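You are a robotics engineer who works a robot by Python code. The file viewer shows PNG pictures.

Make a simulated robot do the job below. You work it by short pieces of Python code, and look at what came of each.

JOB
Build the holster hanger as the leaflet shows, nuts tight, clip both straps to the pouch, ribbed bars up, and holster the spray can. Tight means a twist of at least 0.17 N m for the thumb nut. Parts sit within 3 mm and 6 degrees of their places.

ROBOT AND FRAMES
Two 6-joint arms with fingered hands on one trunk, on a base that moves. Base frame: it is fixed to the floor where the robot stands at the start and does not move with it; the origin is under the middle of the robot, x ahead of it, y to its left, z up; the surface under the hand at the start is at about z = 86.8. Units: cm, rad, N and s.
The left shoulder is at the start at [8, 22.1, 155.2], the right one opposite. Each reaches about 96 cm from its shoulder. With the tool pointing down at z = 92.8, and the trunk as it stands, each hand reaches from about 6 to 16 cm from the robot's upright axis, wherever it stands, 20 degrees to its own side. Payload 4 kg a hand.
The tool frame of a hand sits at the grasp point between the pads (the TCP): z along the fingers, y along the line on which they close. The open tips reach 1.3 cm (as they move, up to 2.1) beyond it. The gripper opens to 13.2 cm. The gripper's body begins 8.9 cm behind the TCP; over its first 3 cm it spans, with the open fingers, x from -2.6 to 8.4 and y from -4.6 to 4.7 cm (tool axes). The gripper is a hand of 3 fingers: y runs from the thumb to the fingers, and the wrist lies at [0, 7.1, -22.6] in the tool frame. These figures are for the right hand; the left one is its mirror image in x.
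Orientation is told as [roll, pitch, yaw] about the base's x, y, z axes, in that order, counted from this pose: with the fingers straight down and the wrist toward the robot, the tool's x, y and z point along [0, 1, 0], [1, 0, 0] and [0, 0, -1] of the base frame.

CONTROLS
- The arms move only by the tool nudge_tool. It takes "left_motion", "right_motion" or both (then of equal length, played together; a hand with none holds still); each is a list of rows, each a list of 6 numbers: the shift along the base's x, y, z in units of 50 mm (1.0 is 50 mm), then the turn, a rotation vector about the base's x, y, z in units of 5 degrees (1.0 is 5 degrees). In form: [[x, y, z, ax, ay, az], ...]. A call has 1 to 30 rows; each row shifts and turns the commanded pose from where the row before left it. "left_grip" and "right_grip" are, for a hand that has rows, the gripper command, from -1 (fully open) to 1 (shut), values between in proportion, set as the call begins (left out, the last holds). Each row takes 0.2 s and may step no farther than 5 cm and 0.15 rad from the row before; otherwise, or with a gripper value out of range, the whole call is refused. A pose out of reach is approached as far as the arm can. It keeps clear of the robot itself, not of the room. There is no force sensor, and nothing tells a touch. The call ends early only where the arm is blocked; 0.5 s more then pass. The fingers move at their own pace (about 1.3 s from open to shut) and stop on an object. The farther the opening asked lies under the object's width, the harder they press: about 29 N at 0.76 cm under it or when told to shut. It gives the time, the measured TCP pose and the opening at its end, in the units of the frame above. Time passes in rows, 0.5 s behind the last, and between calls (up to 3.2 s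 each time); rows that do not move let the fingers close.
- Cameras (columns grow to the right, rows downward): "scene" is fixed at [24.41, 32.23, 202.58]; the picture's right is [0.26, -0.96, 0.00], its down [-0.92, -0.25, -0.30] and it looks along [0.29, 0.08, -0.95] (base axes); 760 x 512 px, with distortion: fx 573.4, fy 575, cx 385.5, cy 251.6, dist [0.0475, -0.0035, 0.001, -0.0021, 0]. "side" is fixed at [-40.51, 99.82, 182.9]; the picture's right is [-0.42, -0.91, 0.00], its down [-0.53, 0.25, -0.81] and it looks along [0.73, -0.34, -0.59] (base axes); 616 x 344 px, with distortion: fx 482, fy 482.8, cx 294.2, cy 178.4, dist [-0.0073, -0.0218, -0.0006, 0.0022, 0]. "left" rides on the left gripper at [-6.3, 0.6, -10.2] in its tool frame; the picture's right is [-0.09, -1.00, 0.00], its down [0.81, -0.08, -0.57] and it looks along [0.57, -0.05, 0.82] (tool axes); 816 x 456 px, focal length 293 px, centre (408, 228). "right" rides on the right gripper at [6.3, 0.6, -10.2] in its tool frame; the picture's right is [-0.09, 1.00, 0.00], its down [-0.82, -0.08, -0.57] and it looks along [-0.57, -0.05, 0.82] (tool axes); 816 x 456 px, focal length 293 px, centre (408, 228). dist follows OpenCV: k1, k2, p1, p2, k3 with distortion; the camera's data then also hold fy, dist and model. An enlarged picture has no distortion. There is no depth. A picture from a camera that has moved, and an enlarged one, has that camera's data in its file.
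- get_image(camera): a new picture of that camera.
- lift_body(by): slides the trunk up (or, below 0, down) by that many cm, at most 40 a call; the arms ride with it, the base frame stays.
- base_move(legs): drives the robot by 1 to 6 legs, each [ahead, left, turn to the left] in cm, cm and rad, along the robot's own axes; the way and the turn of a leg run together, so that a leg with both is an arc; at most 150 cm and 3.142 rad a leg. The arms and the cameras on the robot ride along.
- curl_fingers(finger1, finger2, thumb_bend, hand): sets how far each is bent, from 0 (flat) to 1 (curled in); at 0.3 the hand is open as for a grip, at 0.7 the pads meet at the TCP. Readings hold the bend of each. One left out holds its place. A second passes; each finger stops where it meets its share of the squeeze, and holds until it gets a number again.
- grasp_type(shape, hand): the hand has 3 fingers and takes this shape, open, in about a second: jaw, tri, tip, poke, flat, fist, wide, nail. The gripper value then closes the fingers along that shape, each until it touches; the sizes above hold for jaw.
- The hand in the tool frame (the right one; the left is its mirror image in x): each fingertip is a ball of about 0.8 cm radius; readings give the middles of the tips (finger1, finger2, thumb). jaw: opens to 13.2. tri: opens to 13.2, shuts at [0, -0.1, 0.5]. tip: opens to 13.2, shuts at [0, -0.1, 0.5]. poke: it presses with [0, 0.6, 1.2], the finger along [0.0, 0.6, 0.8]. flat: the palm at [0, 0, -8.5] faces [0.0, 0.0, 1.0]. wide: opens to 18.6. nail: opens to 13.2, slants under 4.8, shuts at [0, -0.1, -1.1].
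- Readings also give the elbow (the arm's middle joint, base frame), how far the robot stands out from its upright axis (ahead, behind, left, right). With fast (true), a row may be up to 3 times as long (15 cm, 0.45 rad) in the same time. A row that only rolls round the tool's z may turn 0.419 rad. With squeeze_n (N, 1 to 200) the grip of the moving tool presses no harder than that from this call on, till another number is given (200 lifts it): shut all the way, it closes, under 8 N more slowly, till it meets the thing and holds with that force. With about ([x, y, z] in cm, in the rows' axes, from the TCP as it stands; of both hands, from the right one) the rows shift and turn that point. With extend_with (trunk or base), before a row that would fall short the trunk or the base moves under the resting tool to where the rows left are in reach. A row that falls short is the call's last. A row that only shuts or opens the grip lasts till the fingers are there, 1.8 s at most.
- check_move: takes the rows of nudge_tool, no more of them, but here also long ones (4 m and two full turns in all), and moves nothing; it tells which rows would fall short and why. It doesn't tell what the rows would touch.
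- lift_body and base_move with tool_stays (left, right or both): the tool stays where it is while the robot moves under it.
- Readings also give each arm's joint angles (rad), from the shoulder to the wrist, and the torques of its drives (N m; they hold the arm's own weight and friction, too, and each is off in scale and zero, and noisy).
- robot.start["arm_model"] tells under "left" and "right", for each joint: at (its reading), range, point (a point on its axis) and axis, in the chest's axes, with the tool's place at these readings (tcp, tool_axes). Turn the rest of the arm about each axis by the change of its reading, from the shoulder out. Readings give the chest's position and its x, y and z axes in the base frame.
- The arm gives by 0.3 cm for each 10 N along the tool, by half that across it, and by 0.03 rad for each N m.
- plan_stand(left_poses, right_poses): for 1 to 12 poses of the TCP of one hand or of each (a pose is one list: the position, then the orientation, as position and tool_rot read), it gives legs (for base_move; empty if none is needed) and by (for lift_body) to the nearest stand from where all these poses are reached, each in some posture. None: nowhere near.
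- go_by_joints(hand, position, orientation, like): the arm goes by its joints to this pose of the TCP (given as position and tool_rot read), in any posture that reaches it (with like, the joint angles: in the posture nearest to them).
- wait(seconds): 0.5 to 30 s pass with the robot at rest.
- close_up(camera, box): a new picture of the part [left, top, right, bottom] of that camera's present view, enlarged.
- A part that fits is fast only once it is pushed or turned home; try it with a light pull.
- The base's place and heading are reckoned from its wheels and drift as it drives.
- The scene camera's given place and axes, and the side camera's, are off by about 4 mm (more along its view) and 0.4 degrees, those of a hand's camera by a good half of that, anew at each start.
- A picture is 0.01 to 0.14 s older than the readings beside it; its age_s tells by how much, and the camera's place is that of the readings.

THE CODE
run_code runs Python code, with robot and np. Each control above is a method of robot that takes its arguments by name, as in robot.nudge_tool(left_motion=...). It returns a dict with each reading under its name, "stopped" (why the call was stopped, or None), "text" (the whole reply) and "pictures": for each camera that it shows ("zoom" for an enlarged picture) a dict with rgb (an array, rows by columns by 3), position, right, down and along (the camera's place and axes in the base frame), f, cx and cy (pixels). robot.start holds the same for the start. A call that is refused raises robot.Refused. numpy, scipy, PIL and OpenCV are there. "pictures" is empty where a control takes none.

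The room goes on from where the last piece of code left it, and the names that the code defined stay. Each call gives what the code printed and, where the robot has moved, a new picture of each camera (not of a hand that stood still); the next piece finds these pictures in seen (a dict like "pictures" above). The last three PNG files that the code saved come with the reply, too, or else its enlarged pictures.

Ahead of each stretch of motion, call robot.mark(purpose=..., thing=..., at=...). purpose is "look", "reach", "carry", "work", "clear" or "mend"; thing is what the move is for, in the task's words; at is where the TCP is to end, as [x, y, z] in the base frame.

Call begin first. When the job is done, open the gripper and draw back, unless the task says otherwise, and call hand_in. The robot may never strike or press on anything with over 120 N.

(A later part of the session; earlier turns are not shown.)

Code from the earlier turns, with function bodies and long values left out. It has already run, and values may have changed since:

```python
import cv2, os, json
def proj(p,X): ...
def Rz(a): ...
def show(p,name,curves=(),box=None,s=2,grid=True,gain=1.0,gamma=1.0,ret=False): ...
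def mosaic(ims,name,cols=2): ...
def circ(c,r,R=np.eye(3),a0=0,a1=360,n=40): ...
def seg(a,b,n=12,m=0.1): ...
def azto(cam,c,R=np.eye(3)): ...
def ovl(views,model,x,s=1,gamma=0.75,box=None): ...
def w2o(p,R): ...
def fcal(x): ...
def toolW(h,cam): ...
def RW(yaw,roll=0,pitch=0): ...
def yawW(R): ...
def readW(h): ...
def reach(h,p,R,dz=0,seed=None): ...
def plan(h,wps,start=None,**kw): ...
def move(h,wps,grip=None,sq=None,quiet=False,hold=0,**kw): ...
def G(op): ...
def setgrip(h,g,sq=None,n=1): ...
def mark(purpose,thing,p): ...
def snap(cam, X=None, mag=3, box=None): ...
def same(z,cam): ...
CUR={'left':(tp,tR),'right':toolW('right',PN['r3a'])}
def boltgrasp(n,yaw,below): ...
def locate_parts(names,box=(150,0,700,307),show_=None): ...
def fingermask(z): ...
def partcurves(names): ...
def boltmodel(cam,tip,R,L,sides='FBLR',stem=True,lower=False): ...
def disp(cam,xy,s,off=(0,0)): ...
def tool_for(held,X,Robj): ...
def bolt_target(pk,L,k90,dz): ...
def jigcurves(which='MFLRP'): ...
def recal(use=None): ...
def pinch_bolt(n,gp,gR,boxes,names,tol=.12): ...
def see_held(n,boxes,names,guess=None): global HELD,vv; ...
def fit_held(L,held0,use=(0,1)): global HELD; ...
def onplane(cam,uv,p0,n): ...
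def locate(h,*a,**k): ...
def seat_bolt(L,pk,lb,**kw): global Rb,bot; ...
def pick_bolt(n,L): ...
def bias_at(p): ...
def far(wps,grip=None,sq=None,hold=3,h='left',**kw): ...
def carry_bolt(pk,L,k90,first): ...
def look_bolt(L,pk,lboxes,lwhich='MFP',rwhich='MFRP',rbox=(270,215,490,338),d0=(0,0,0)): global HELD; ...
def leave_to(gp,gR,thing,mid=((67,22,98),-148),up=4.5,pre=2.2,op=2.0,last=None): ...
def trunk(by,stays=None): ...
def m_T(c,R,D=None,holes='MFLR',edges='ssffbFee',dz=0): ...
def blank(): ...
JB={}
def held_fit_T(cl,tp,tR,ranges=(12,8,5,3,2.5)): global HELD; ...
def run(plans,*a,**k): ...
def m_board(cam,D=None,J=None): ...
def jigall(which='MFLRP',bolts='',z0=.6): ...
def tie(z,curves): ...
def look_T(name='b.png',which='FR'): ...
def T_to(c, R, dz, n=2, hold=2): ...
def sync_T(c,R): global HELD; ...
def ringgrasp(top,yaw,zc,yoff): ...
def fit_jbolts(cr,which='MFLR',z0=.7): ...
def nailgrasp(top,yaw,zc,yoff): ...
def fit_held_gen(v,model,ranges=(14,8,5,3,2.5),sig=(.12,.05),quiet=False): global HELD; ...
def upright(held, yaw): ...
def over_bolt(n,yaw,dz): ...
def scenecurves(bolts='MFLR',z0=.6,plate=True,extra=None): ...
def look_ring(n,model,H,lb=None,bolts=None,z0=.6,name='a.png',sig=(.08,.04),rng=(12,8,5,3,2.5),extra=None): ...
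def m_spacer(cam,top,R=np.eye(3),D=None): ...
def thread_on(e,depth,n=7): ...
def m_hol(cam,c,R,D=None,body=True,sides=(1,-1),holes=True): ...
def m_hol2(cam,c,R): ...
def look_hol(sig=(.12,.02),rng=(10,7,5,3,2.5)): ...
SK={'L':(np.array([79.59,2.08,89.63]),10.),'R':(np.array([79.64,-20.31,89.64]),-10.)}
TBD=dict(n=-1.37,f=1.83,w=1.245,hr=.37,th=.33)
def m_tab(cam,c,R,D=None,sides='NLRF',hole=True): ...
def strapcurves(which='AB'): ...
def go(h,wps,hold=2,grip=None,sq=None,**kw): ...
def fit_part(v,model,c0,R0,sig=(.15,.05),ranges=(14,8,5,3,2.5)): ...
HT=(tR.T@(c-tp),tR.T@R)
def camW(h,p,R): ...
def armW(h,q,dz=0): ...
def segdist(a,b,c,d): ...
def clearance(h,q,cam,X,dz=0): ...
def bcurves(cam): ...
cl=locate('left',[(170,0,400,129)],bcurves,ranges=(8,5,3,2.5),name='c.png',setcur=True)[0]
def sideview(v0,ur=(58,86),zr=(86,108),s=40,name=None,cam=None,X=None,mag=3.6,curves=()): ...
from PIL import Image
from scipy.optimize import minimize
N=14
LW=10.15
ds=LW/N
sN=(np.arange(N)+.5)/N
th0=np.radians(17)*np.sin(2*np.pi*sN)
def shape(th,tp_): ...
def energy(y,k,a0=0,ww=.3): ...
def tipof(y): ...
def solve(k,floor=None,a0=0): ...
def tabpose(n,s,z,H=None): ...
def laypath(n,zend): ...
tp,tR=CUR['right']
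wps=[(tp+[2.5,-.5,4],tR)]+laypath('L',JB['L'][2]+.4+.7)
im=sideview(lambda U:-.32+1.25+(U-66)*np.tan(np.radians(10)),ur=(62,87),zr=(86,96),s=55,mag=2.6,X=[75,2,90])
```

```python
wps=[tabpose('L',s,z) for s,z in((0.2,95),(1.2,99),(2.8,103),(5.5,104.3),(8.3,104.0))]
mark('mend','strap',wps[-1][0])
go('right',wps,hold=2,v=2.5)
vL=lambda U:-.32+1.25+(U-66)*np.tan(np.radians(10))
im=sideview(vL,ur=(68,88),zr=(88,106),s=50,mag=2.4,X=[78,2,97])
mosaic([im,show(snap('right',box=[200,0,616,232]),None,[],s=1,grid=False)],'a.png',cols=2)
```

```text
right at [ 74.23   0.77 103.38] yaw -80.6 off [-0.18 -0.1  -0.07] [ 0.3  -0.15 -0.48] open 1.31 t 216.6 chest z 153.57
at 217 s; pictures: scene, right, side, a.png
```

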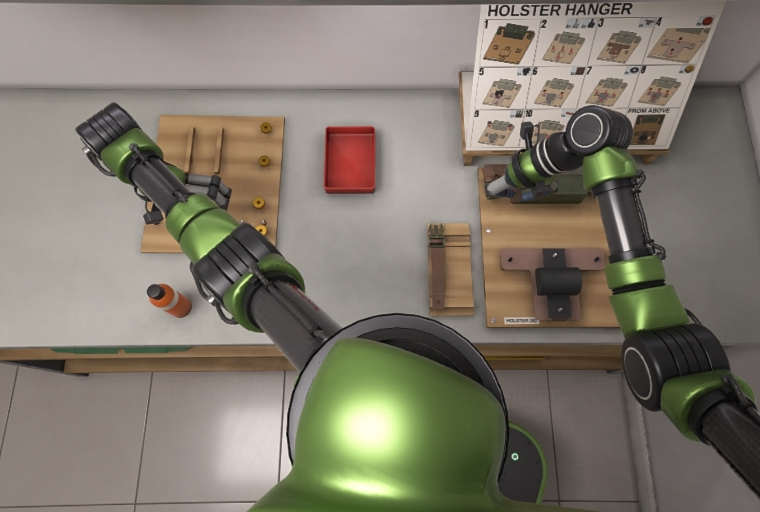

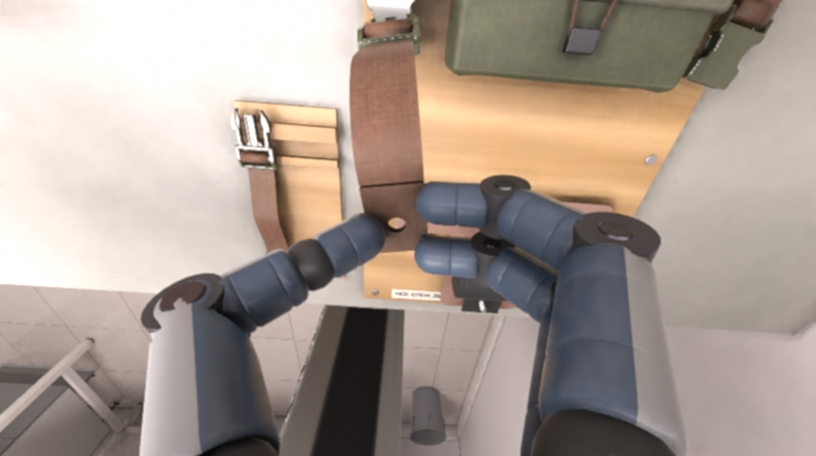

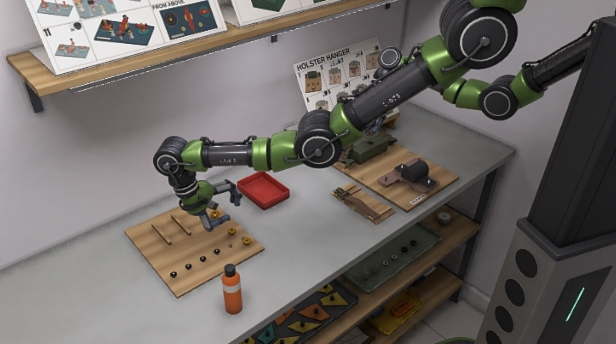

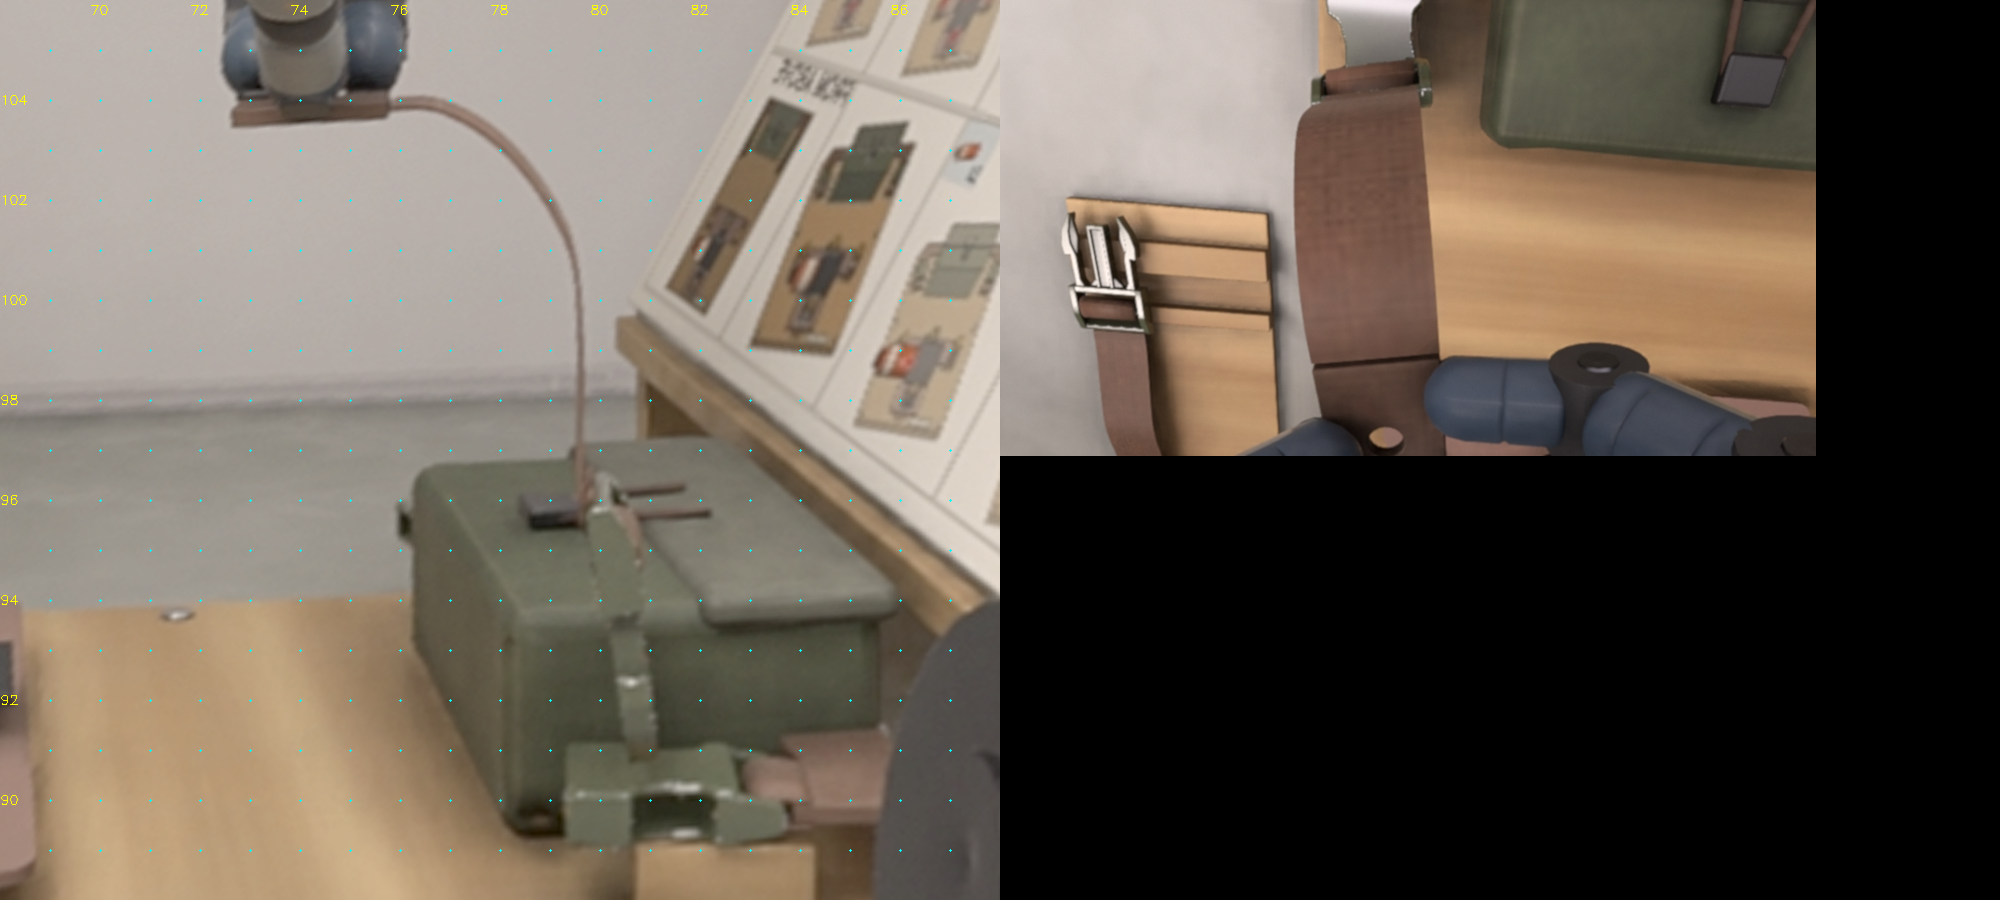

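```python
obs=np.array([[77,103.8],[78,103.1],[79,101.8],[79.55,100],[79.65,98],[79.65,96]])-[75.8,103.9];obs[:,0]/=np.cos(np.radians(10))
tipo=np.array([(80.9-75.8)/.985,90.85-103.9])
for k in(.06,.08,.1,.12,.15):
    y=solve(k,a0=np.radians(3.5));x,z,r,e,n=shape(y[:N],y[N])
    P=np.c_[np.interp(np.linspace(0,N,200),np.arange(N+1),x),np.interp(np.linspace(0,N,200),np.arange(N+1),z)]
    print(k,'rear',r,'tip',r+5.35*e,tipo,np.degrees(y[N]).round(0),np.round([np.linalg.norm(P-o,axis=1).min() for o in obs],2))
for k in(.08,.11):
  print(k,[(fl,(tipof(solve(k,fl,a0=np.radians(3.5)))[0]+1.83).round(1)) for fl in(-13,-12.5,-12,-11,-10,-9,-8,-7,-6,-5,-4,-3,-2,-1,0)])
```

```text
0.06 rear [ 5.124 -7.111] tip [  6.411 -12.304] [  5.178 -13.05 ] -76.0 [0.01 0.4  0.87 1.   1.03 1.45]
0.08 rear [ 4.539 -7.507] tip [  5.512 -12.768] [  5.178 -13.05 ] -80.0 [0.04 0.24 0.55 0.6  0.51 0.74]
0.1 rear [ 4.116 -7.787] tip [  4.907 -13.078] [  5.178 -13.05 ] -81.0 [0.08 0.11 0.3  0.3  0.16 0.24]
0.12 rear [ 3.79  -8.002] tip [  4.468 -13.309] [  5.178 -13.05 ] -83.0 [0.12 0.02 0.09 0.06 0.11 0.13]
0.15 rear [ 3.416 -8.249] tip [  3.991 -13.568] [  5.178 -13.05 ] -84.0 [0.17 0.14 0.16 0.23 0.42 0.51]
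0.08 [(-13, np.float64(7.1)), (-12.5, np.float64(7.9)), (-12, np.float64(9.1)), (-11, np.float64(11.0)), (-10, np.float64(12.4)), (-9, np.float64(13.5)), (-8, np.float64(14.3)), (-7, np.float64(15.0)), (-6, np.float64(15.6)), (-5, np.float64(16.0)), (-4, np.float64(16.4)), (-3, np.float64(16.7)), (-2, np.float64(16.8)), (-1, np.float64(16.9)), (0, np.float64(17.0))]
0.11 [(-13, np.float64(6.9)), (-12.5, np.float64(8.2)), (-12, np.float64(9.4)), (-11, np.float64(11.2)), (-10, np.float64(12.5)), (-9, np.float64(13.6)), (-8, np.float64(14.4)), (-7, np.float64(15.0)), (-6, np.float64(15.6)), (-5, np.float64(16.0)), (-4, np.float64(16.3)), (-3, np.float64(16.5)), (-2, np.float64(16.7)), (-1, np.float64(16.8)), (0, np.float64(16.8))]
at 217 s; pictures: none, as the robot has not moved
```

```python
LAY=[(10.5,13.6),(10.2,13.2),(8.9,12.6),(7.4,12),(5.6,11),(4.3,10),(3.25,9),(2.4,8),(1.75,7),(1.2,6),(.75,5),(.45,4),(.15,2.5)]
def laywps(n,i0,i1): return [tabpose(n,s,90.15+.2+h) for s,h in LAY[i0:i1]]
def rows(h,wps,hold=0,**kw):
    ps=[CUR[h]]+list(wps)+[wps[-1]]*hold;return run({h:(ps,[w2o(*x) for x in ps])},**kw)
rows('right',[tabpose('L',9.2,104.0),tabpose('L',10.2,104.0)]+laywps('L',0,7))
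im=sideview(vL,ur=(66,88),zr=(88,104),s=50,mag=2.4,X=[77,2,95])
mosaic([im,show(snap('side',np.array([77,2,93.]),6),None,[],s=1.3,grid=False)],'a.png',cols=2)
```

```text
right at [69.77 -0.13 98.69] yaw -80.0 off [ 0.33 -0.12 -0.11] [-0.16 -0.17  0.15] open 1.31 t 221.4 chest z 153.57
at 222 s; pictures: scene, right, side
```

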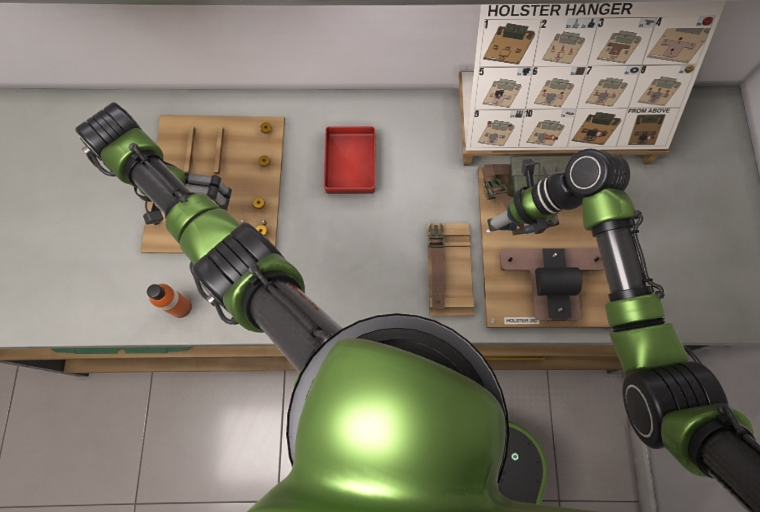

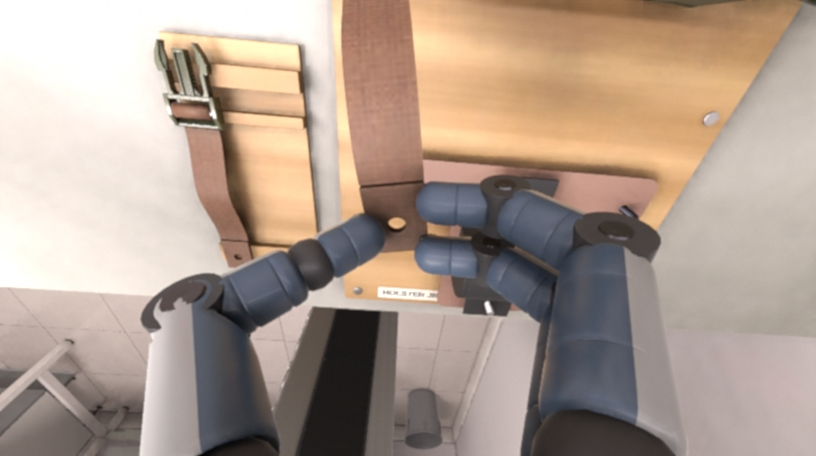

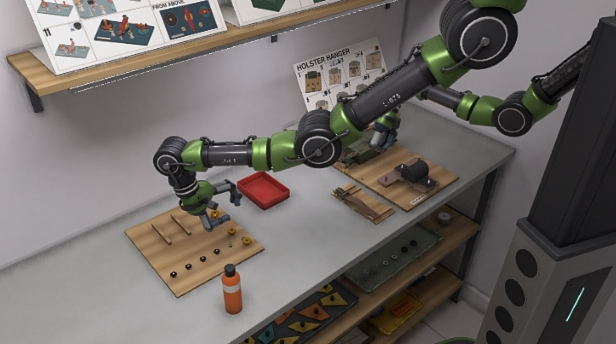

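```python
im=sideview(vL,ur=(66,88),zr=(88,104),s=50,mag=2.4,X=[77,2,95])
mosaic([im,show(snap('scene',np.array([80,2,92.]),6),None,[],s=1,grid=False)],'a.png',cols=2)
```

```text
at 222 s; pictures: none, as the robot has not moved
```

```python
import os,time
print(os.getcwd(),[(f,os.path.getsize(f),round(time.time()-os.path.getmtime(f),1)) for f in os.listdir('.') if f.endswith('.png')][-12:])
print(im.shape,im.dtype)
Image.fromarray(im).save('d.png')
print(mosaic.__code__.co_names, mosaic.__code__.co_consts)
```

```text
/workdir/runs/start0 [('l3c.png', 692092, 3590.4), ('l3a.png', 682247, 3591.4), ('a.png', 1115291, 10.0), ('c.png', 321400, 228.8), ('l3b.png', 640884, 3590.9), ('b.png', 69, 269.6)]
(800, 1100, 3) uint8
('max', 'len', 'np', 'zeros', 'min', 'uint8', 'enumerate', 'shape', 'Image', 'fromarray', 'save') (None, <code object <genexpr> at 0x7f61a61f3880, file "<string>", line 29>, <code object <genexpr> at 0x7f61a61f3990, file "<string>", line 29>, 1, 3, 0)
at 222 s; pictures: d.png
```

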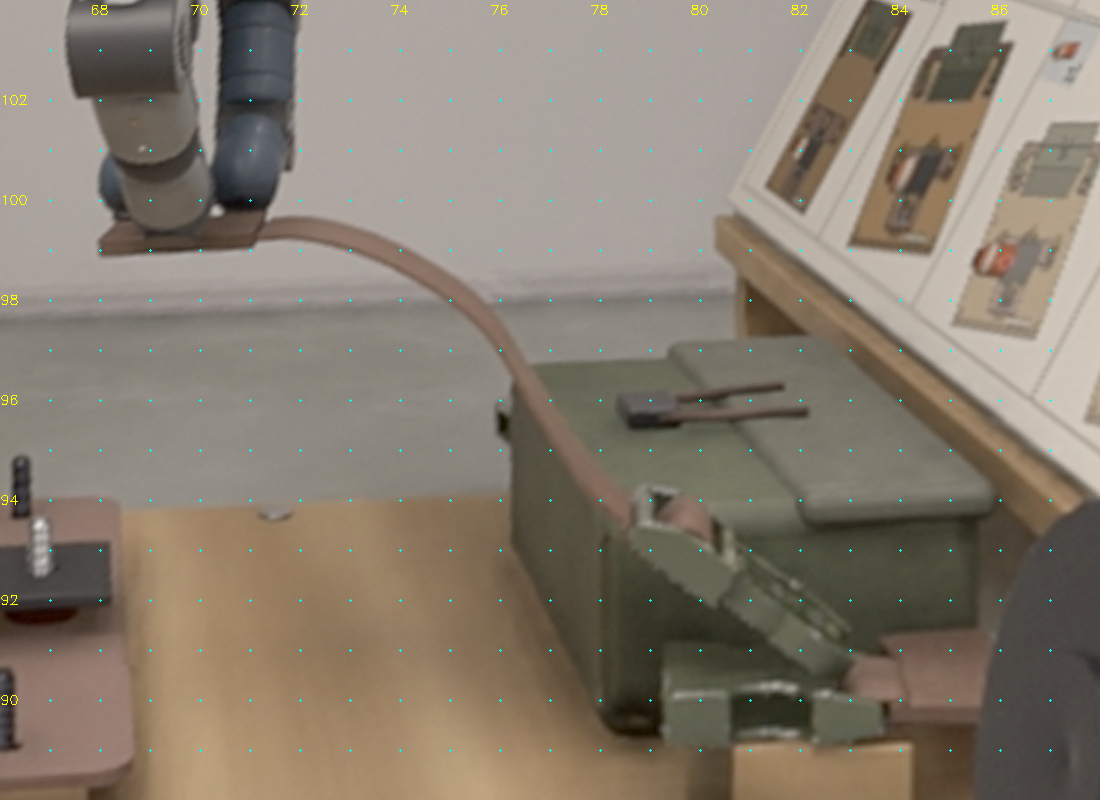

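```python
mark('carry','strap tab',tabpose('L',0,89.2)[0])
rows('right',laywps('L',7,13)+[tabpose('L',0,91.7),tabpose('L',0,JB['L'][2]+.4+.45)],hold=2)
def m_tab2(cam,c,R):
    D=TBD;P=lambda a,b,z=0:c+R@[a,b,z];cs=[];lc=R.T@(cam['position']-c)
    hand=np.linalg.norm(lc)<20
    if hand:
        cs=m_tab(cam,c,R,sides='NLR');a=azto(cam,c,R)
        cs.append(circ(P(0,0,-D['th']),D['hr'],R,a0=a+130,a1=a+230,n=10))
        cs.append(seg(P(D['f'],-D['w']),P(D['f'],D['w']),14,.1))
    else:
        cs.append(seg(P(D['n'],D['w'],-D['th']),P(D['f'],D['w'],-D['th']),16,.05))
        cs.append(seg(P(D['n'],-D['w']),P(D['n'],D['w']),10,.1) if lc[0]>-20 else seg(P(D['n'],-D['w'],-D['th']),P(D['n'],D['w'],-D['th']),10,.1))
    return cs
def look_tab(n,boxes=[(420,100,816,321),(250,230,560,403)]):
    global HT
    cr=locate('right',boxes,scenecurves('R' if n=='L' else 'L',.6),mask=True,ranges=(10,7,5,3,2.5),name='c.png')[0]
    tp,tR=CUR['right'];c0=tp+tR@HT[0]
    v=[same(snap('right',box=[310,160,490,260]),cr),same(snap('left',c0,6),cl),tie(snap('side',c0,6),scenecurves(n))]
    for z in v[:2]: z['mask']=fingermask(z)
    c,R,m,x=fit_part(v,m_tab2,c0,tR@HT[1],sig=(.1,.04),ranges=(10,6,4,2.5))
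    HT=(tR.T@(c-tp),tR.T@R);e=c-R@[0,0,.4]-JB[n];print('>>> hole bottom - tip',e,'in tool',HT[0])
    mm=lambda x,k:(v[k],m(x,k)[1]+[circ(JB[n],.197)])
    ims=ovl(v[:1],mm,x,s=1)+[show(v[1],None,mm(x,1)[1],s=2.5,box=crop(v[1],c0,130,90),gamma=.7,grid=False),show(v[2],None,mm(x,2)[1],s=4,box=crop(v[2],c0,90,60),gamma=.7,grid=False)]
    mosaic(ims,'a.png');return e,R
def crop(z,X,w,h):
    x,y=proj(z,np.array([X]))[0];H,W=z['rgb'].shape[:2];x=int(np.clip(x,w,W-w));y=int(np.clip(y,h,H-h));return (x-w,y-h,x+w,y+h)
e,R=look_tab('L')
Image.fromarray(sideview(vL,ur=(62,87),zr=(86,96),s=55,mag=2.6,X=[75,2,90])).save('d.png')
```

```text
right at [66.65 -0.61 90.52] yaw -80.0 off [ 0.41 -0.04  0.07] [-0.12 -0.1   0.15] open 1.31 t 224.0 chest z 153.57
fit ['68/356 med 0.53', '59/356 med 0.15']
right pnp d [ 0.06 -0.03 -0.11] [0.03 0.18 0.22] sd [0.01 0.01 0.01] tool [66.648 -0.571 90.407] yaw -79.77 tilt [2.36 0.5 ] vs CUR [ 0.41  0.   -0.04]
fit ['41/98 med 0.20', '16/26 med 0.93', '25/26 med 0.59']
part at [66.538 -0.305 91.102] rot [ 0.6 -1.  10.3] moved [ 0.106 -0.011  0.146]
>>> hole bottom - tip [ 0.525 -0.003  0.555] in tool [-0.031 -0.283 -0.697]
Traceback (most recent call last):
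  File "code128", line 28, in <module>
    e,R=look_tab('L')
        ~~~~~~~~^^^^^
  File "code128", line 24, in look_tab
    ims=ovl(v[:1],mm,x,s=1)+[show(v[1],None,mm(x,1)[1],s=2.5,box=crop(v[1],c0,130,90),gamma=.7,grid=False),show(v[2],None,mm(x,2)[1],s=4,box=crop(v[2],c0,90,60),gamma=.7,grid=False)]
                                                                 ~~~~^^^^^^^^^^^^^^^^
  File "code128", line 27, in crop
    x,y=proj(z,np.array([X]))[0];H,W=z['rgb'].shape[:2];x=int(np.clip(x,w,W-w));y=int(np.clip(y,h,H-h));return (x-w,y-h,x+w,y+h)
    ^^^
TypeError: cannot unpack non-iterable numpy.float64 object
at 224 s; pictures: scene, right, side, c.png
```

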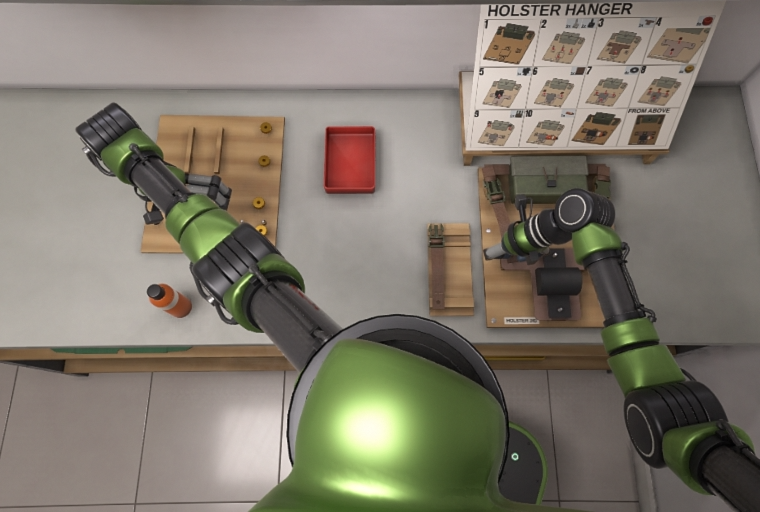

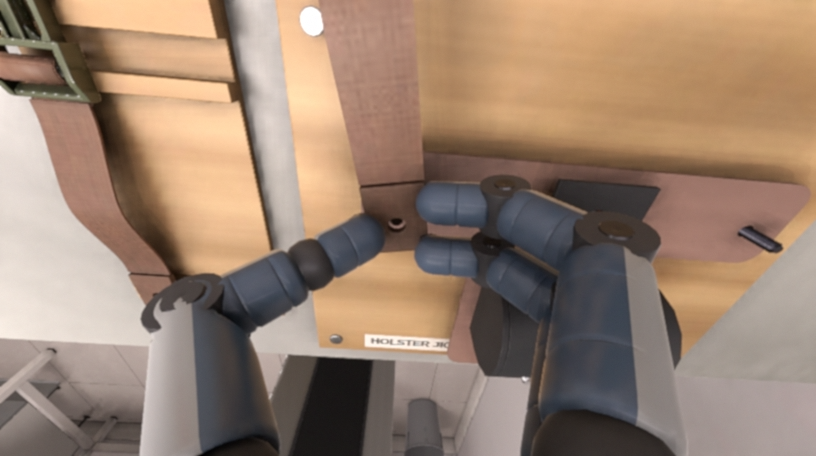

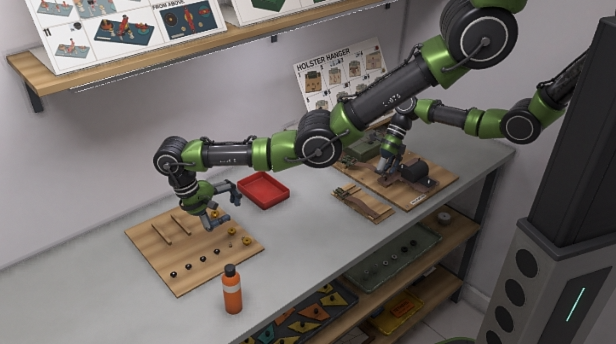

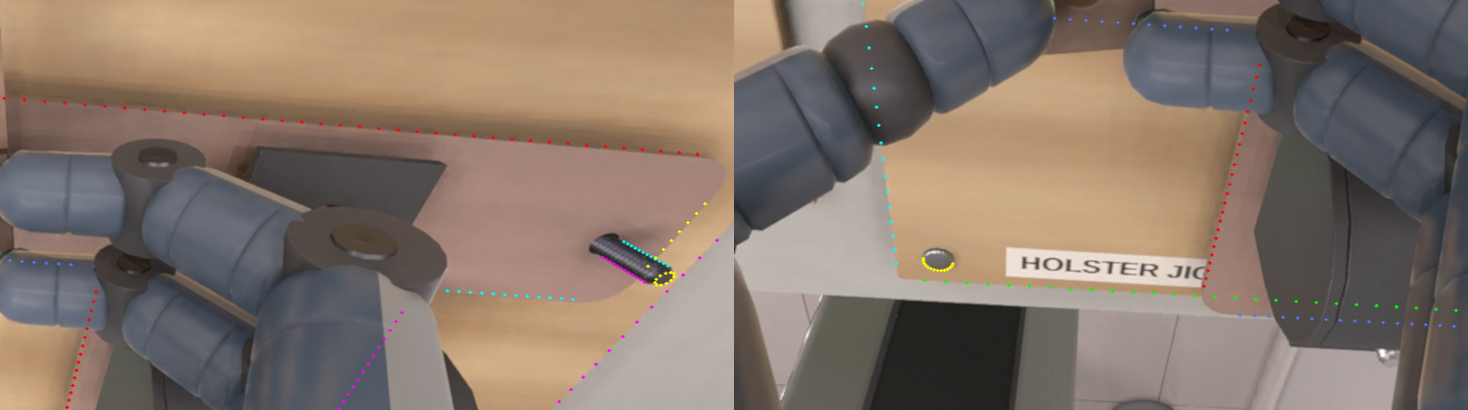

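```python
def crop(z,X,w,h):
    x,y=np.ravel(proj(z,np.array(X,float)));H,W=z['rgb'].shape[:2];x=int(np.clip(x,w,W-w));y=int(np.clip(y,h,H-h));return (x-w,y-h,x+w,y+h)
e,R=look_tab('L')
Image.fromarray(sideview(vL,ur=(62,87),zr=(86,96),s=55,mag=2.6,X=[75,2,90])).save('d.png')
blank()
```

```text
fit ['69/356 med 0.50', '58/356 med 0.22']
right pnp d [ 0.06 -0.03 -0.11] [0.03 0.18 0.21] sd [0.01 0.01 0.01] tool [66.65  -0.573 90.407] yaw -79.78 tilt [2.35 0.5 ] vs CUR [ 0. -0.  0.]
fit ['42/98 med 0.21', '13/26 med 1.01', '23/26 med 0.81']
part at [66.547 -0.31  91.112] rot [ 0.2 -1.1 10.5] moved [ 0.007 -0.003  0.01 ]
>>> hole bottom - tip [ 0.535 -0.011  0.565] in tool [-0.025 -0.278 -0.707]
at 224 s; pictures: a.png, d.png, b.png
```

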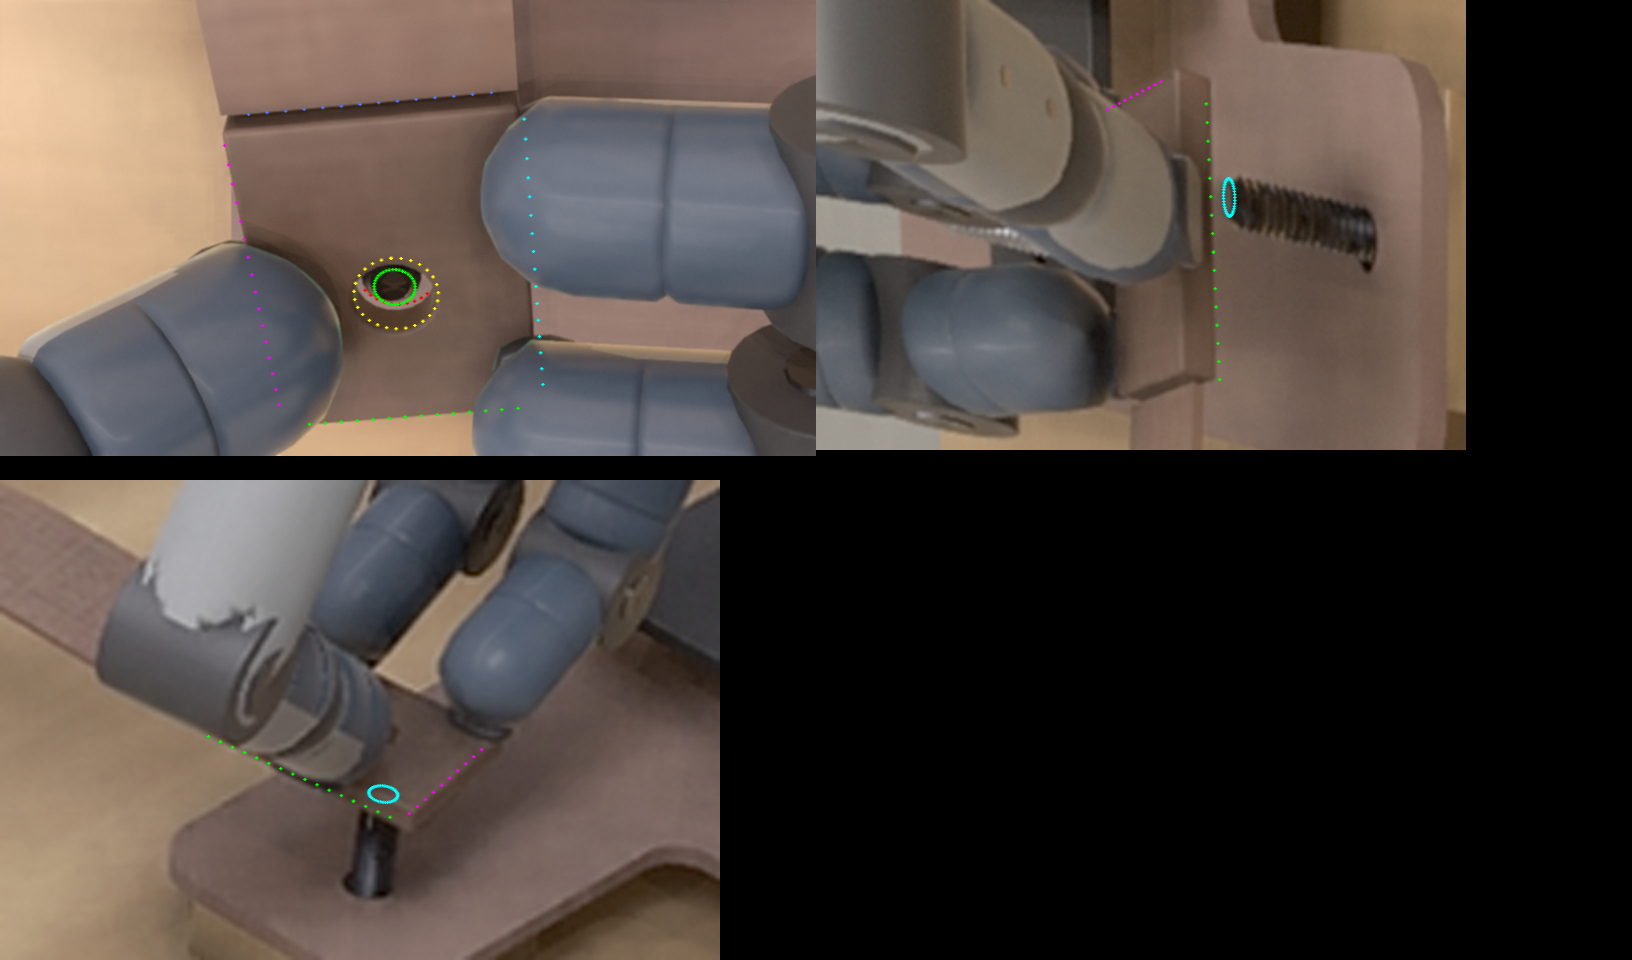

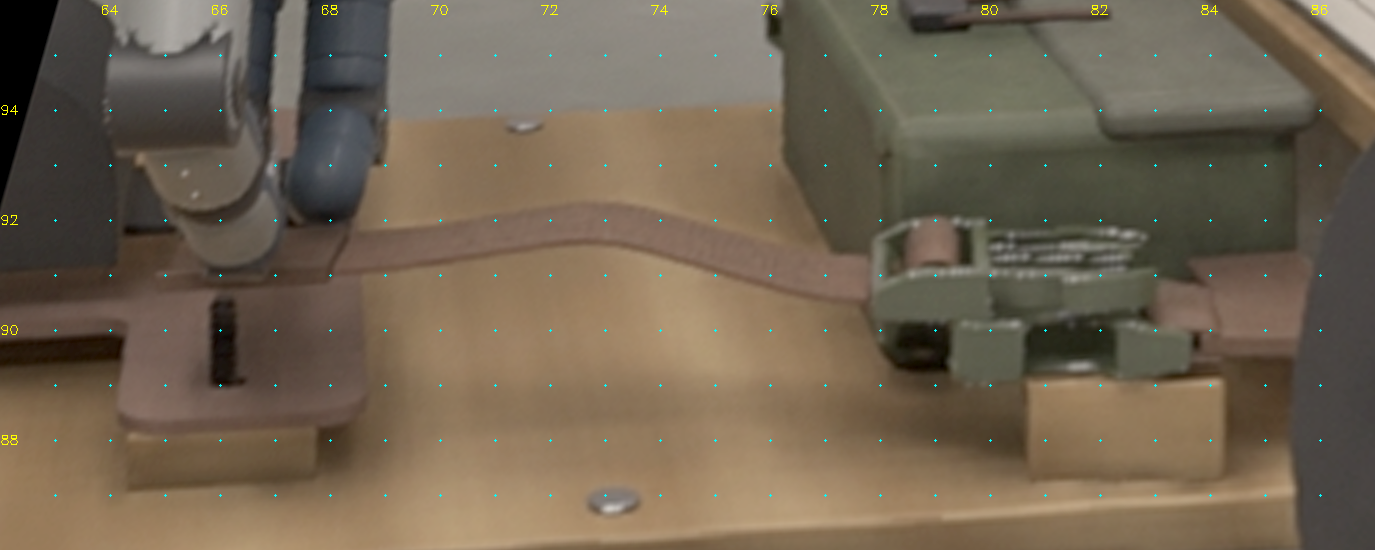

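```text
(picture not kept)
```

```python
def m_tab2(cam,c,R):
    D=TBD;P=lambda a,b,z=0:c+R@[a,b,z];cs=[];lc=R.T@(cam['position']-c)
    if np.linalg.norm(lc)<20:
        cs=m_tab(cam,c,R,sides='NLR',hole=False);a=azto(cam,c,R)
        cs.append(circ(P(0,0,-D['th']),D['hr']-.01,R,a0=a+130,a1=a+230,n=10));cs.append(circ(c,D['hr'],R,a0=a-70,a1=a+70,n=14))
        cs.append(seg(P(D['f'],-D['w']),P(D['f'],D['w']),14,.1))
    else:
        cs.append(seg(P(D['n'],D['w'],-D['th']),P(D['f'],D['w'],-D['th']),16,.05))
        cs.append(seg(P(D['n'],-D['w']),P(D['n'],D['w']),10,.1))
        cs.append(seg(P(D['n'],D['w'],-.05),P(D['n'],D['w'],-D['th']+.05),5,0))
        if lc[0]>-20: cs.append(seg(P(D['f'],D['w'],-.05),P(D['f'],D['w'],-D['th']+.05),5,0));cs.append(seg(P(D['f'],-.3),P(D['f'],D['w']),8,.1))
    return cs
tp,tR=CUR['right'];HT=(np.array([-.13,-.29,-.56]),HT[1])
e,R=look_tab('L');blank()
```

```text
fit ['69/356 med 0.54', '58/356 med 0.19']
right pnp d [ 0.05 -0.02 -0.11] [0.03 0.18 0.23] sd [0.01 0.01 0.01] tool [66.646 -0.568 90.406] yaw -79.77 tilt [2.36 0.5 ] vs CUR [-0.  0. -0.]
fit ['37/84 med 0.11', '25/44 med 0.58', '28/31 med 0.28']
part at [66.547 -0.306 91.119] rot [ 0.2 -1.2 10.5] moved [0.104 0.005 0.158]
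>>> hole bottom - tip [ 0.536 -0.007  0.571] in tool [-0.02  -0.276 -0.714]
at 224 s; pictures: c.png, a.png, b.png
```

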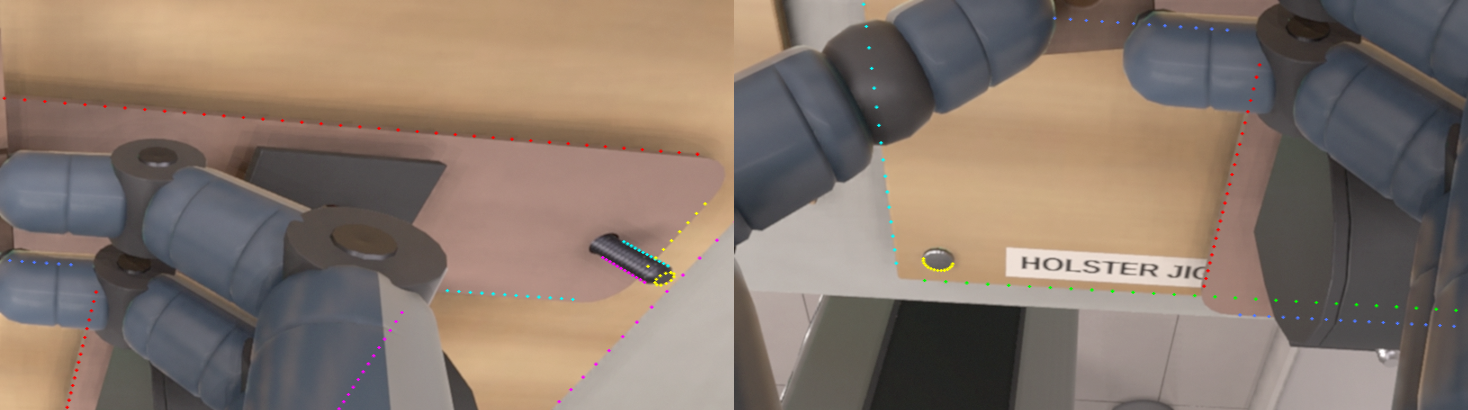

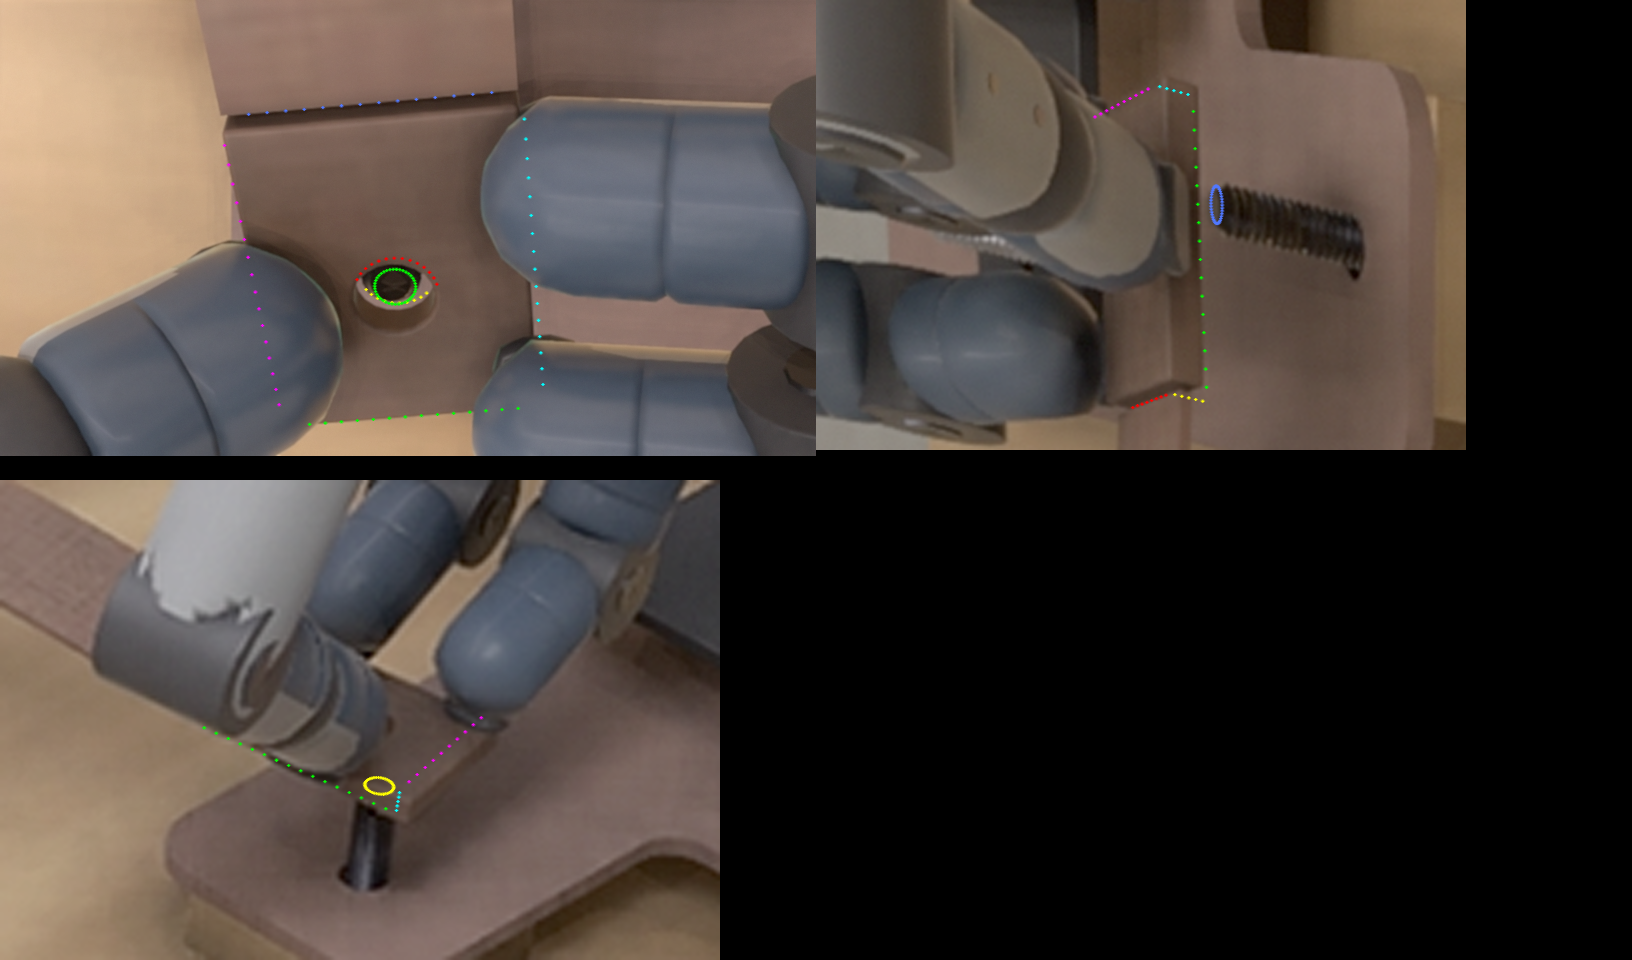

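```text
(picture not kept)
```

```python
def m_tab2(cam,c,R):
    D=TBD;P=lambda a,b,z=0:c+R@[a,b,z];cs=[];lc=R.T@(cam['position']-c)
    if np.linalg.norm(lc)<20:
        cs=m_tab(cam,c,R,sides='NLR',hole=False);a=azto(cam,c,R)
        cs.append(circ(P(0,0,-D['th']),D['hr']-.01,R,a0=a+130,a1=a+230,n=10));cs.append(circ(c,D['hr'],R,a0=a-70,a1=a+70,n=14))
        cs.append(seg(P(D['f'],-D['w'],-.19),P(D['f'],D['w'],-.19),14,.1))
    else:
        cs.append(seg(P(D['n'],D['w'],-D['th']),P(D['f'],D['w'],-D['th']),16,.05))
        cs.append(seg(P(D['n'],-D['w']),P(D['n'],D['w']),10,.1))
        cs.append(seg(P(D['n'],D['w'],-.05),P(D['n'],D['w'],-D['th']+.05),5,0))
        if lc[0]>-20: cs.append(seg(P(D['f'],D['w'],-.05),P(D['f'],D['w'],-D['th']+.05),5,0))
    return cs
HT=(np.array([-.13,-.29,-.6]),HT[1])
e,R=look_tab('L')
tp,tR=CUR['right']
if abs(e[0]-.43)<.1:
    p=tp-e+[0,0,.2]
    rows('right',[((tp+p)/2-[.05,0,0],tR),(p,tR)],hold=1)
    e,R=look_tab('L')
blank()
```

```text
fit ['67/356 med 0.51', '61/356 med 0.18']
right pnp d [ 0.05 -0.03 -0.11] [0.03 0.18 0.22] sd [0.01 0.01 0.01] tool [66.647 -0.57  90.407] yaw -79.77 tilt [2.36 0.5 ] vs CUR [ 0. -0.  0.]
fit ['43/84 med 0.27', '27/36 med 0.48', '22/31 med 0.52']
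part at [66.439 -0.289 91.035] rot [ 4.  -2.5  8.8] moved [-0.004  0.024  0.034]
>>> hole bottom - tip [0.434 0.037 0.489] in tool [-0.128 -0.314 -0.633]
right at [65.96 -0.57 90.05] yaw -80.1 off [-0.25  0.04 -0.07] [-0.17 -0.43 -0.3 ] open 1.31 t 224.6 chest z 153.57
fit ['64/356 med 0.46', '57/356 med 0.20']
right pnp d [-0.03  0.03 -0.24] [0.02 0.21 0.18] sd [0.01 0.01 0.01] tool [66.18  -0.64  89.931] yaw -79.76 tilt [2.42 0.53] vs CUR [-0.03 -0.03 -0.19]
fit ['46/84 med 0.46', '28/36 med 0.49', '18/31 med 0.89']
part at [65.954 -0.359 90.526] rot [ 4.5 -2.2  8.6] moved [-0.018  0.    -0.033]
>>> hole bottom - tip [-0.052 -0.03  -0.02 ] in tool [-0.147 -0.318 -0.601]
at 225 s; pictures: scene, right, side, c.png, a.png, b.png
```

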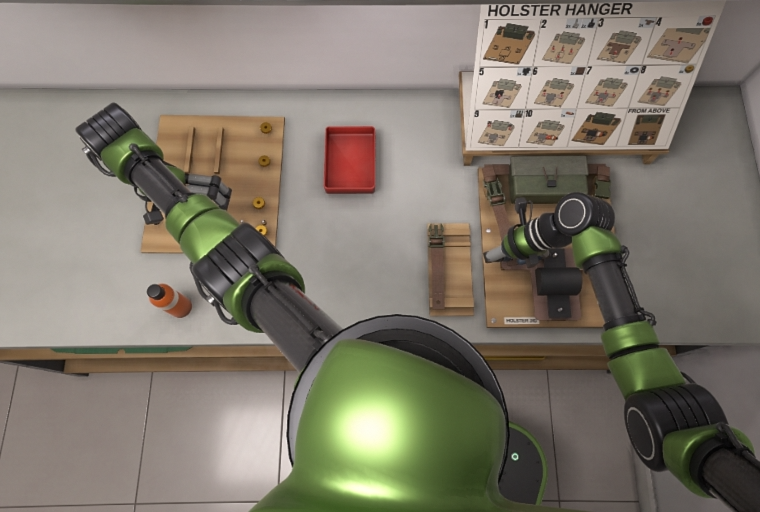

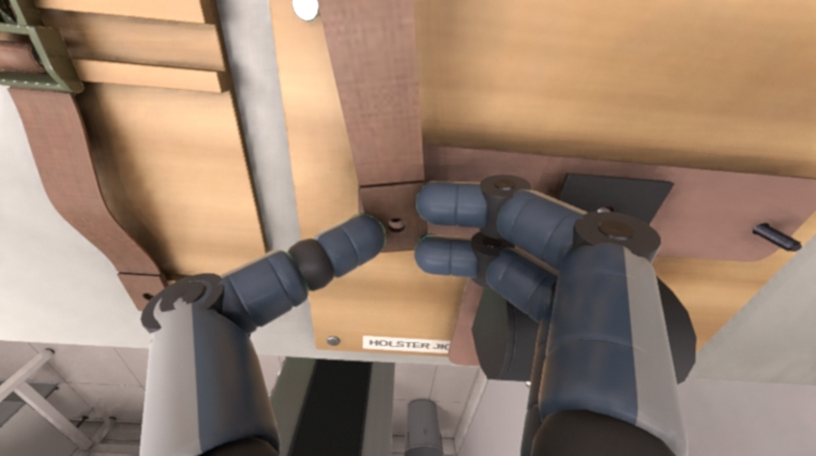

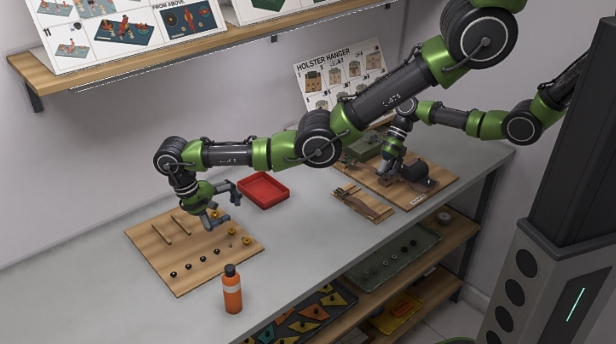

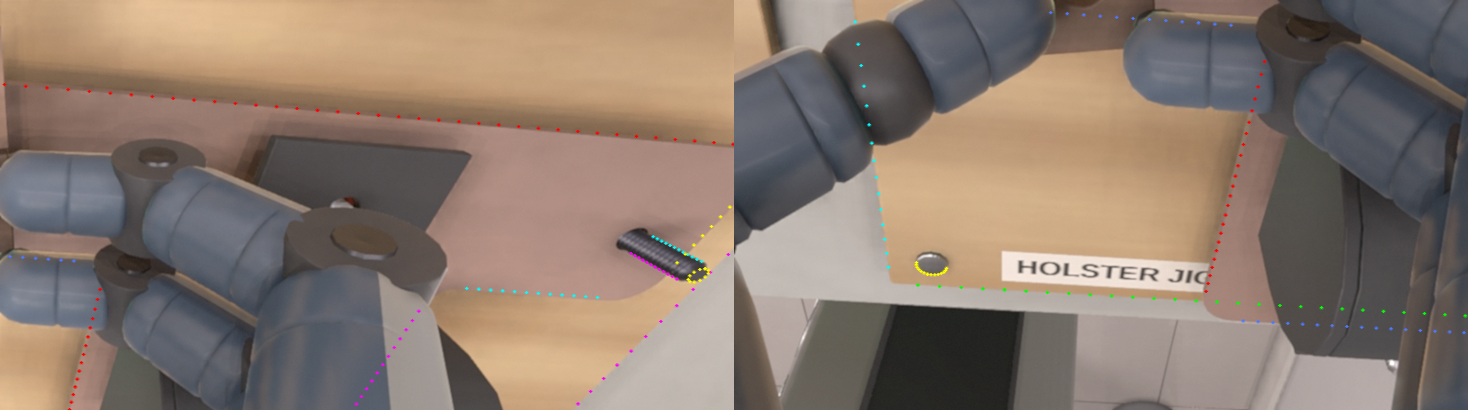

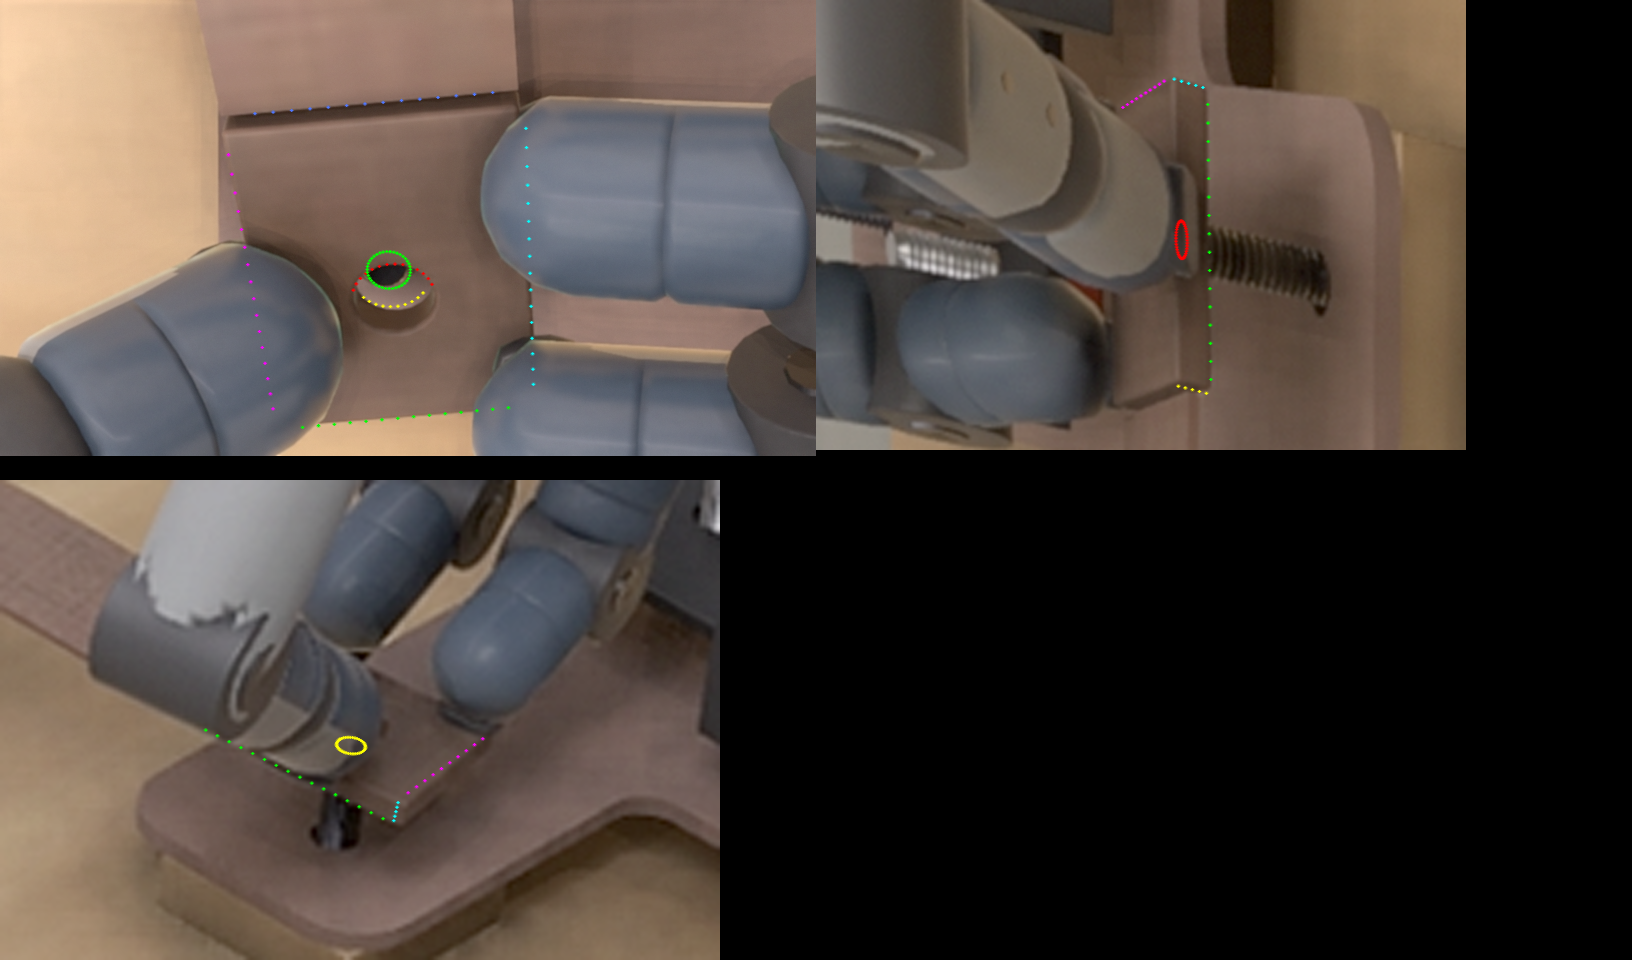

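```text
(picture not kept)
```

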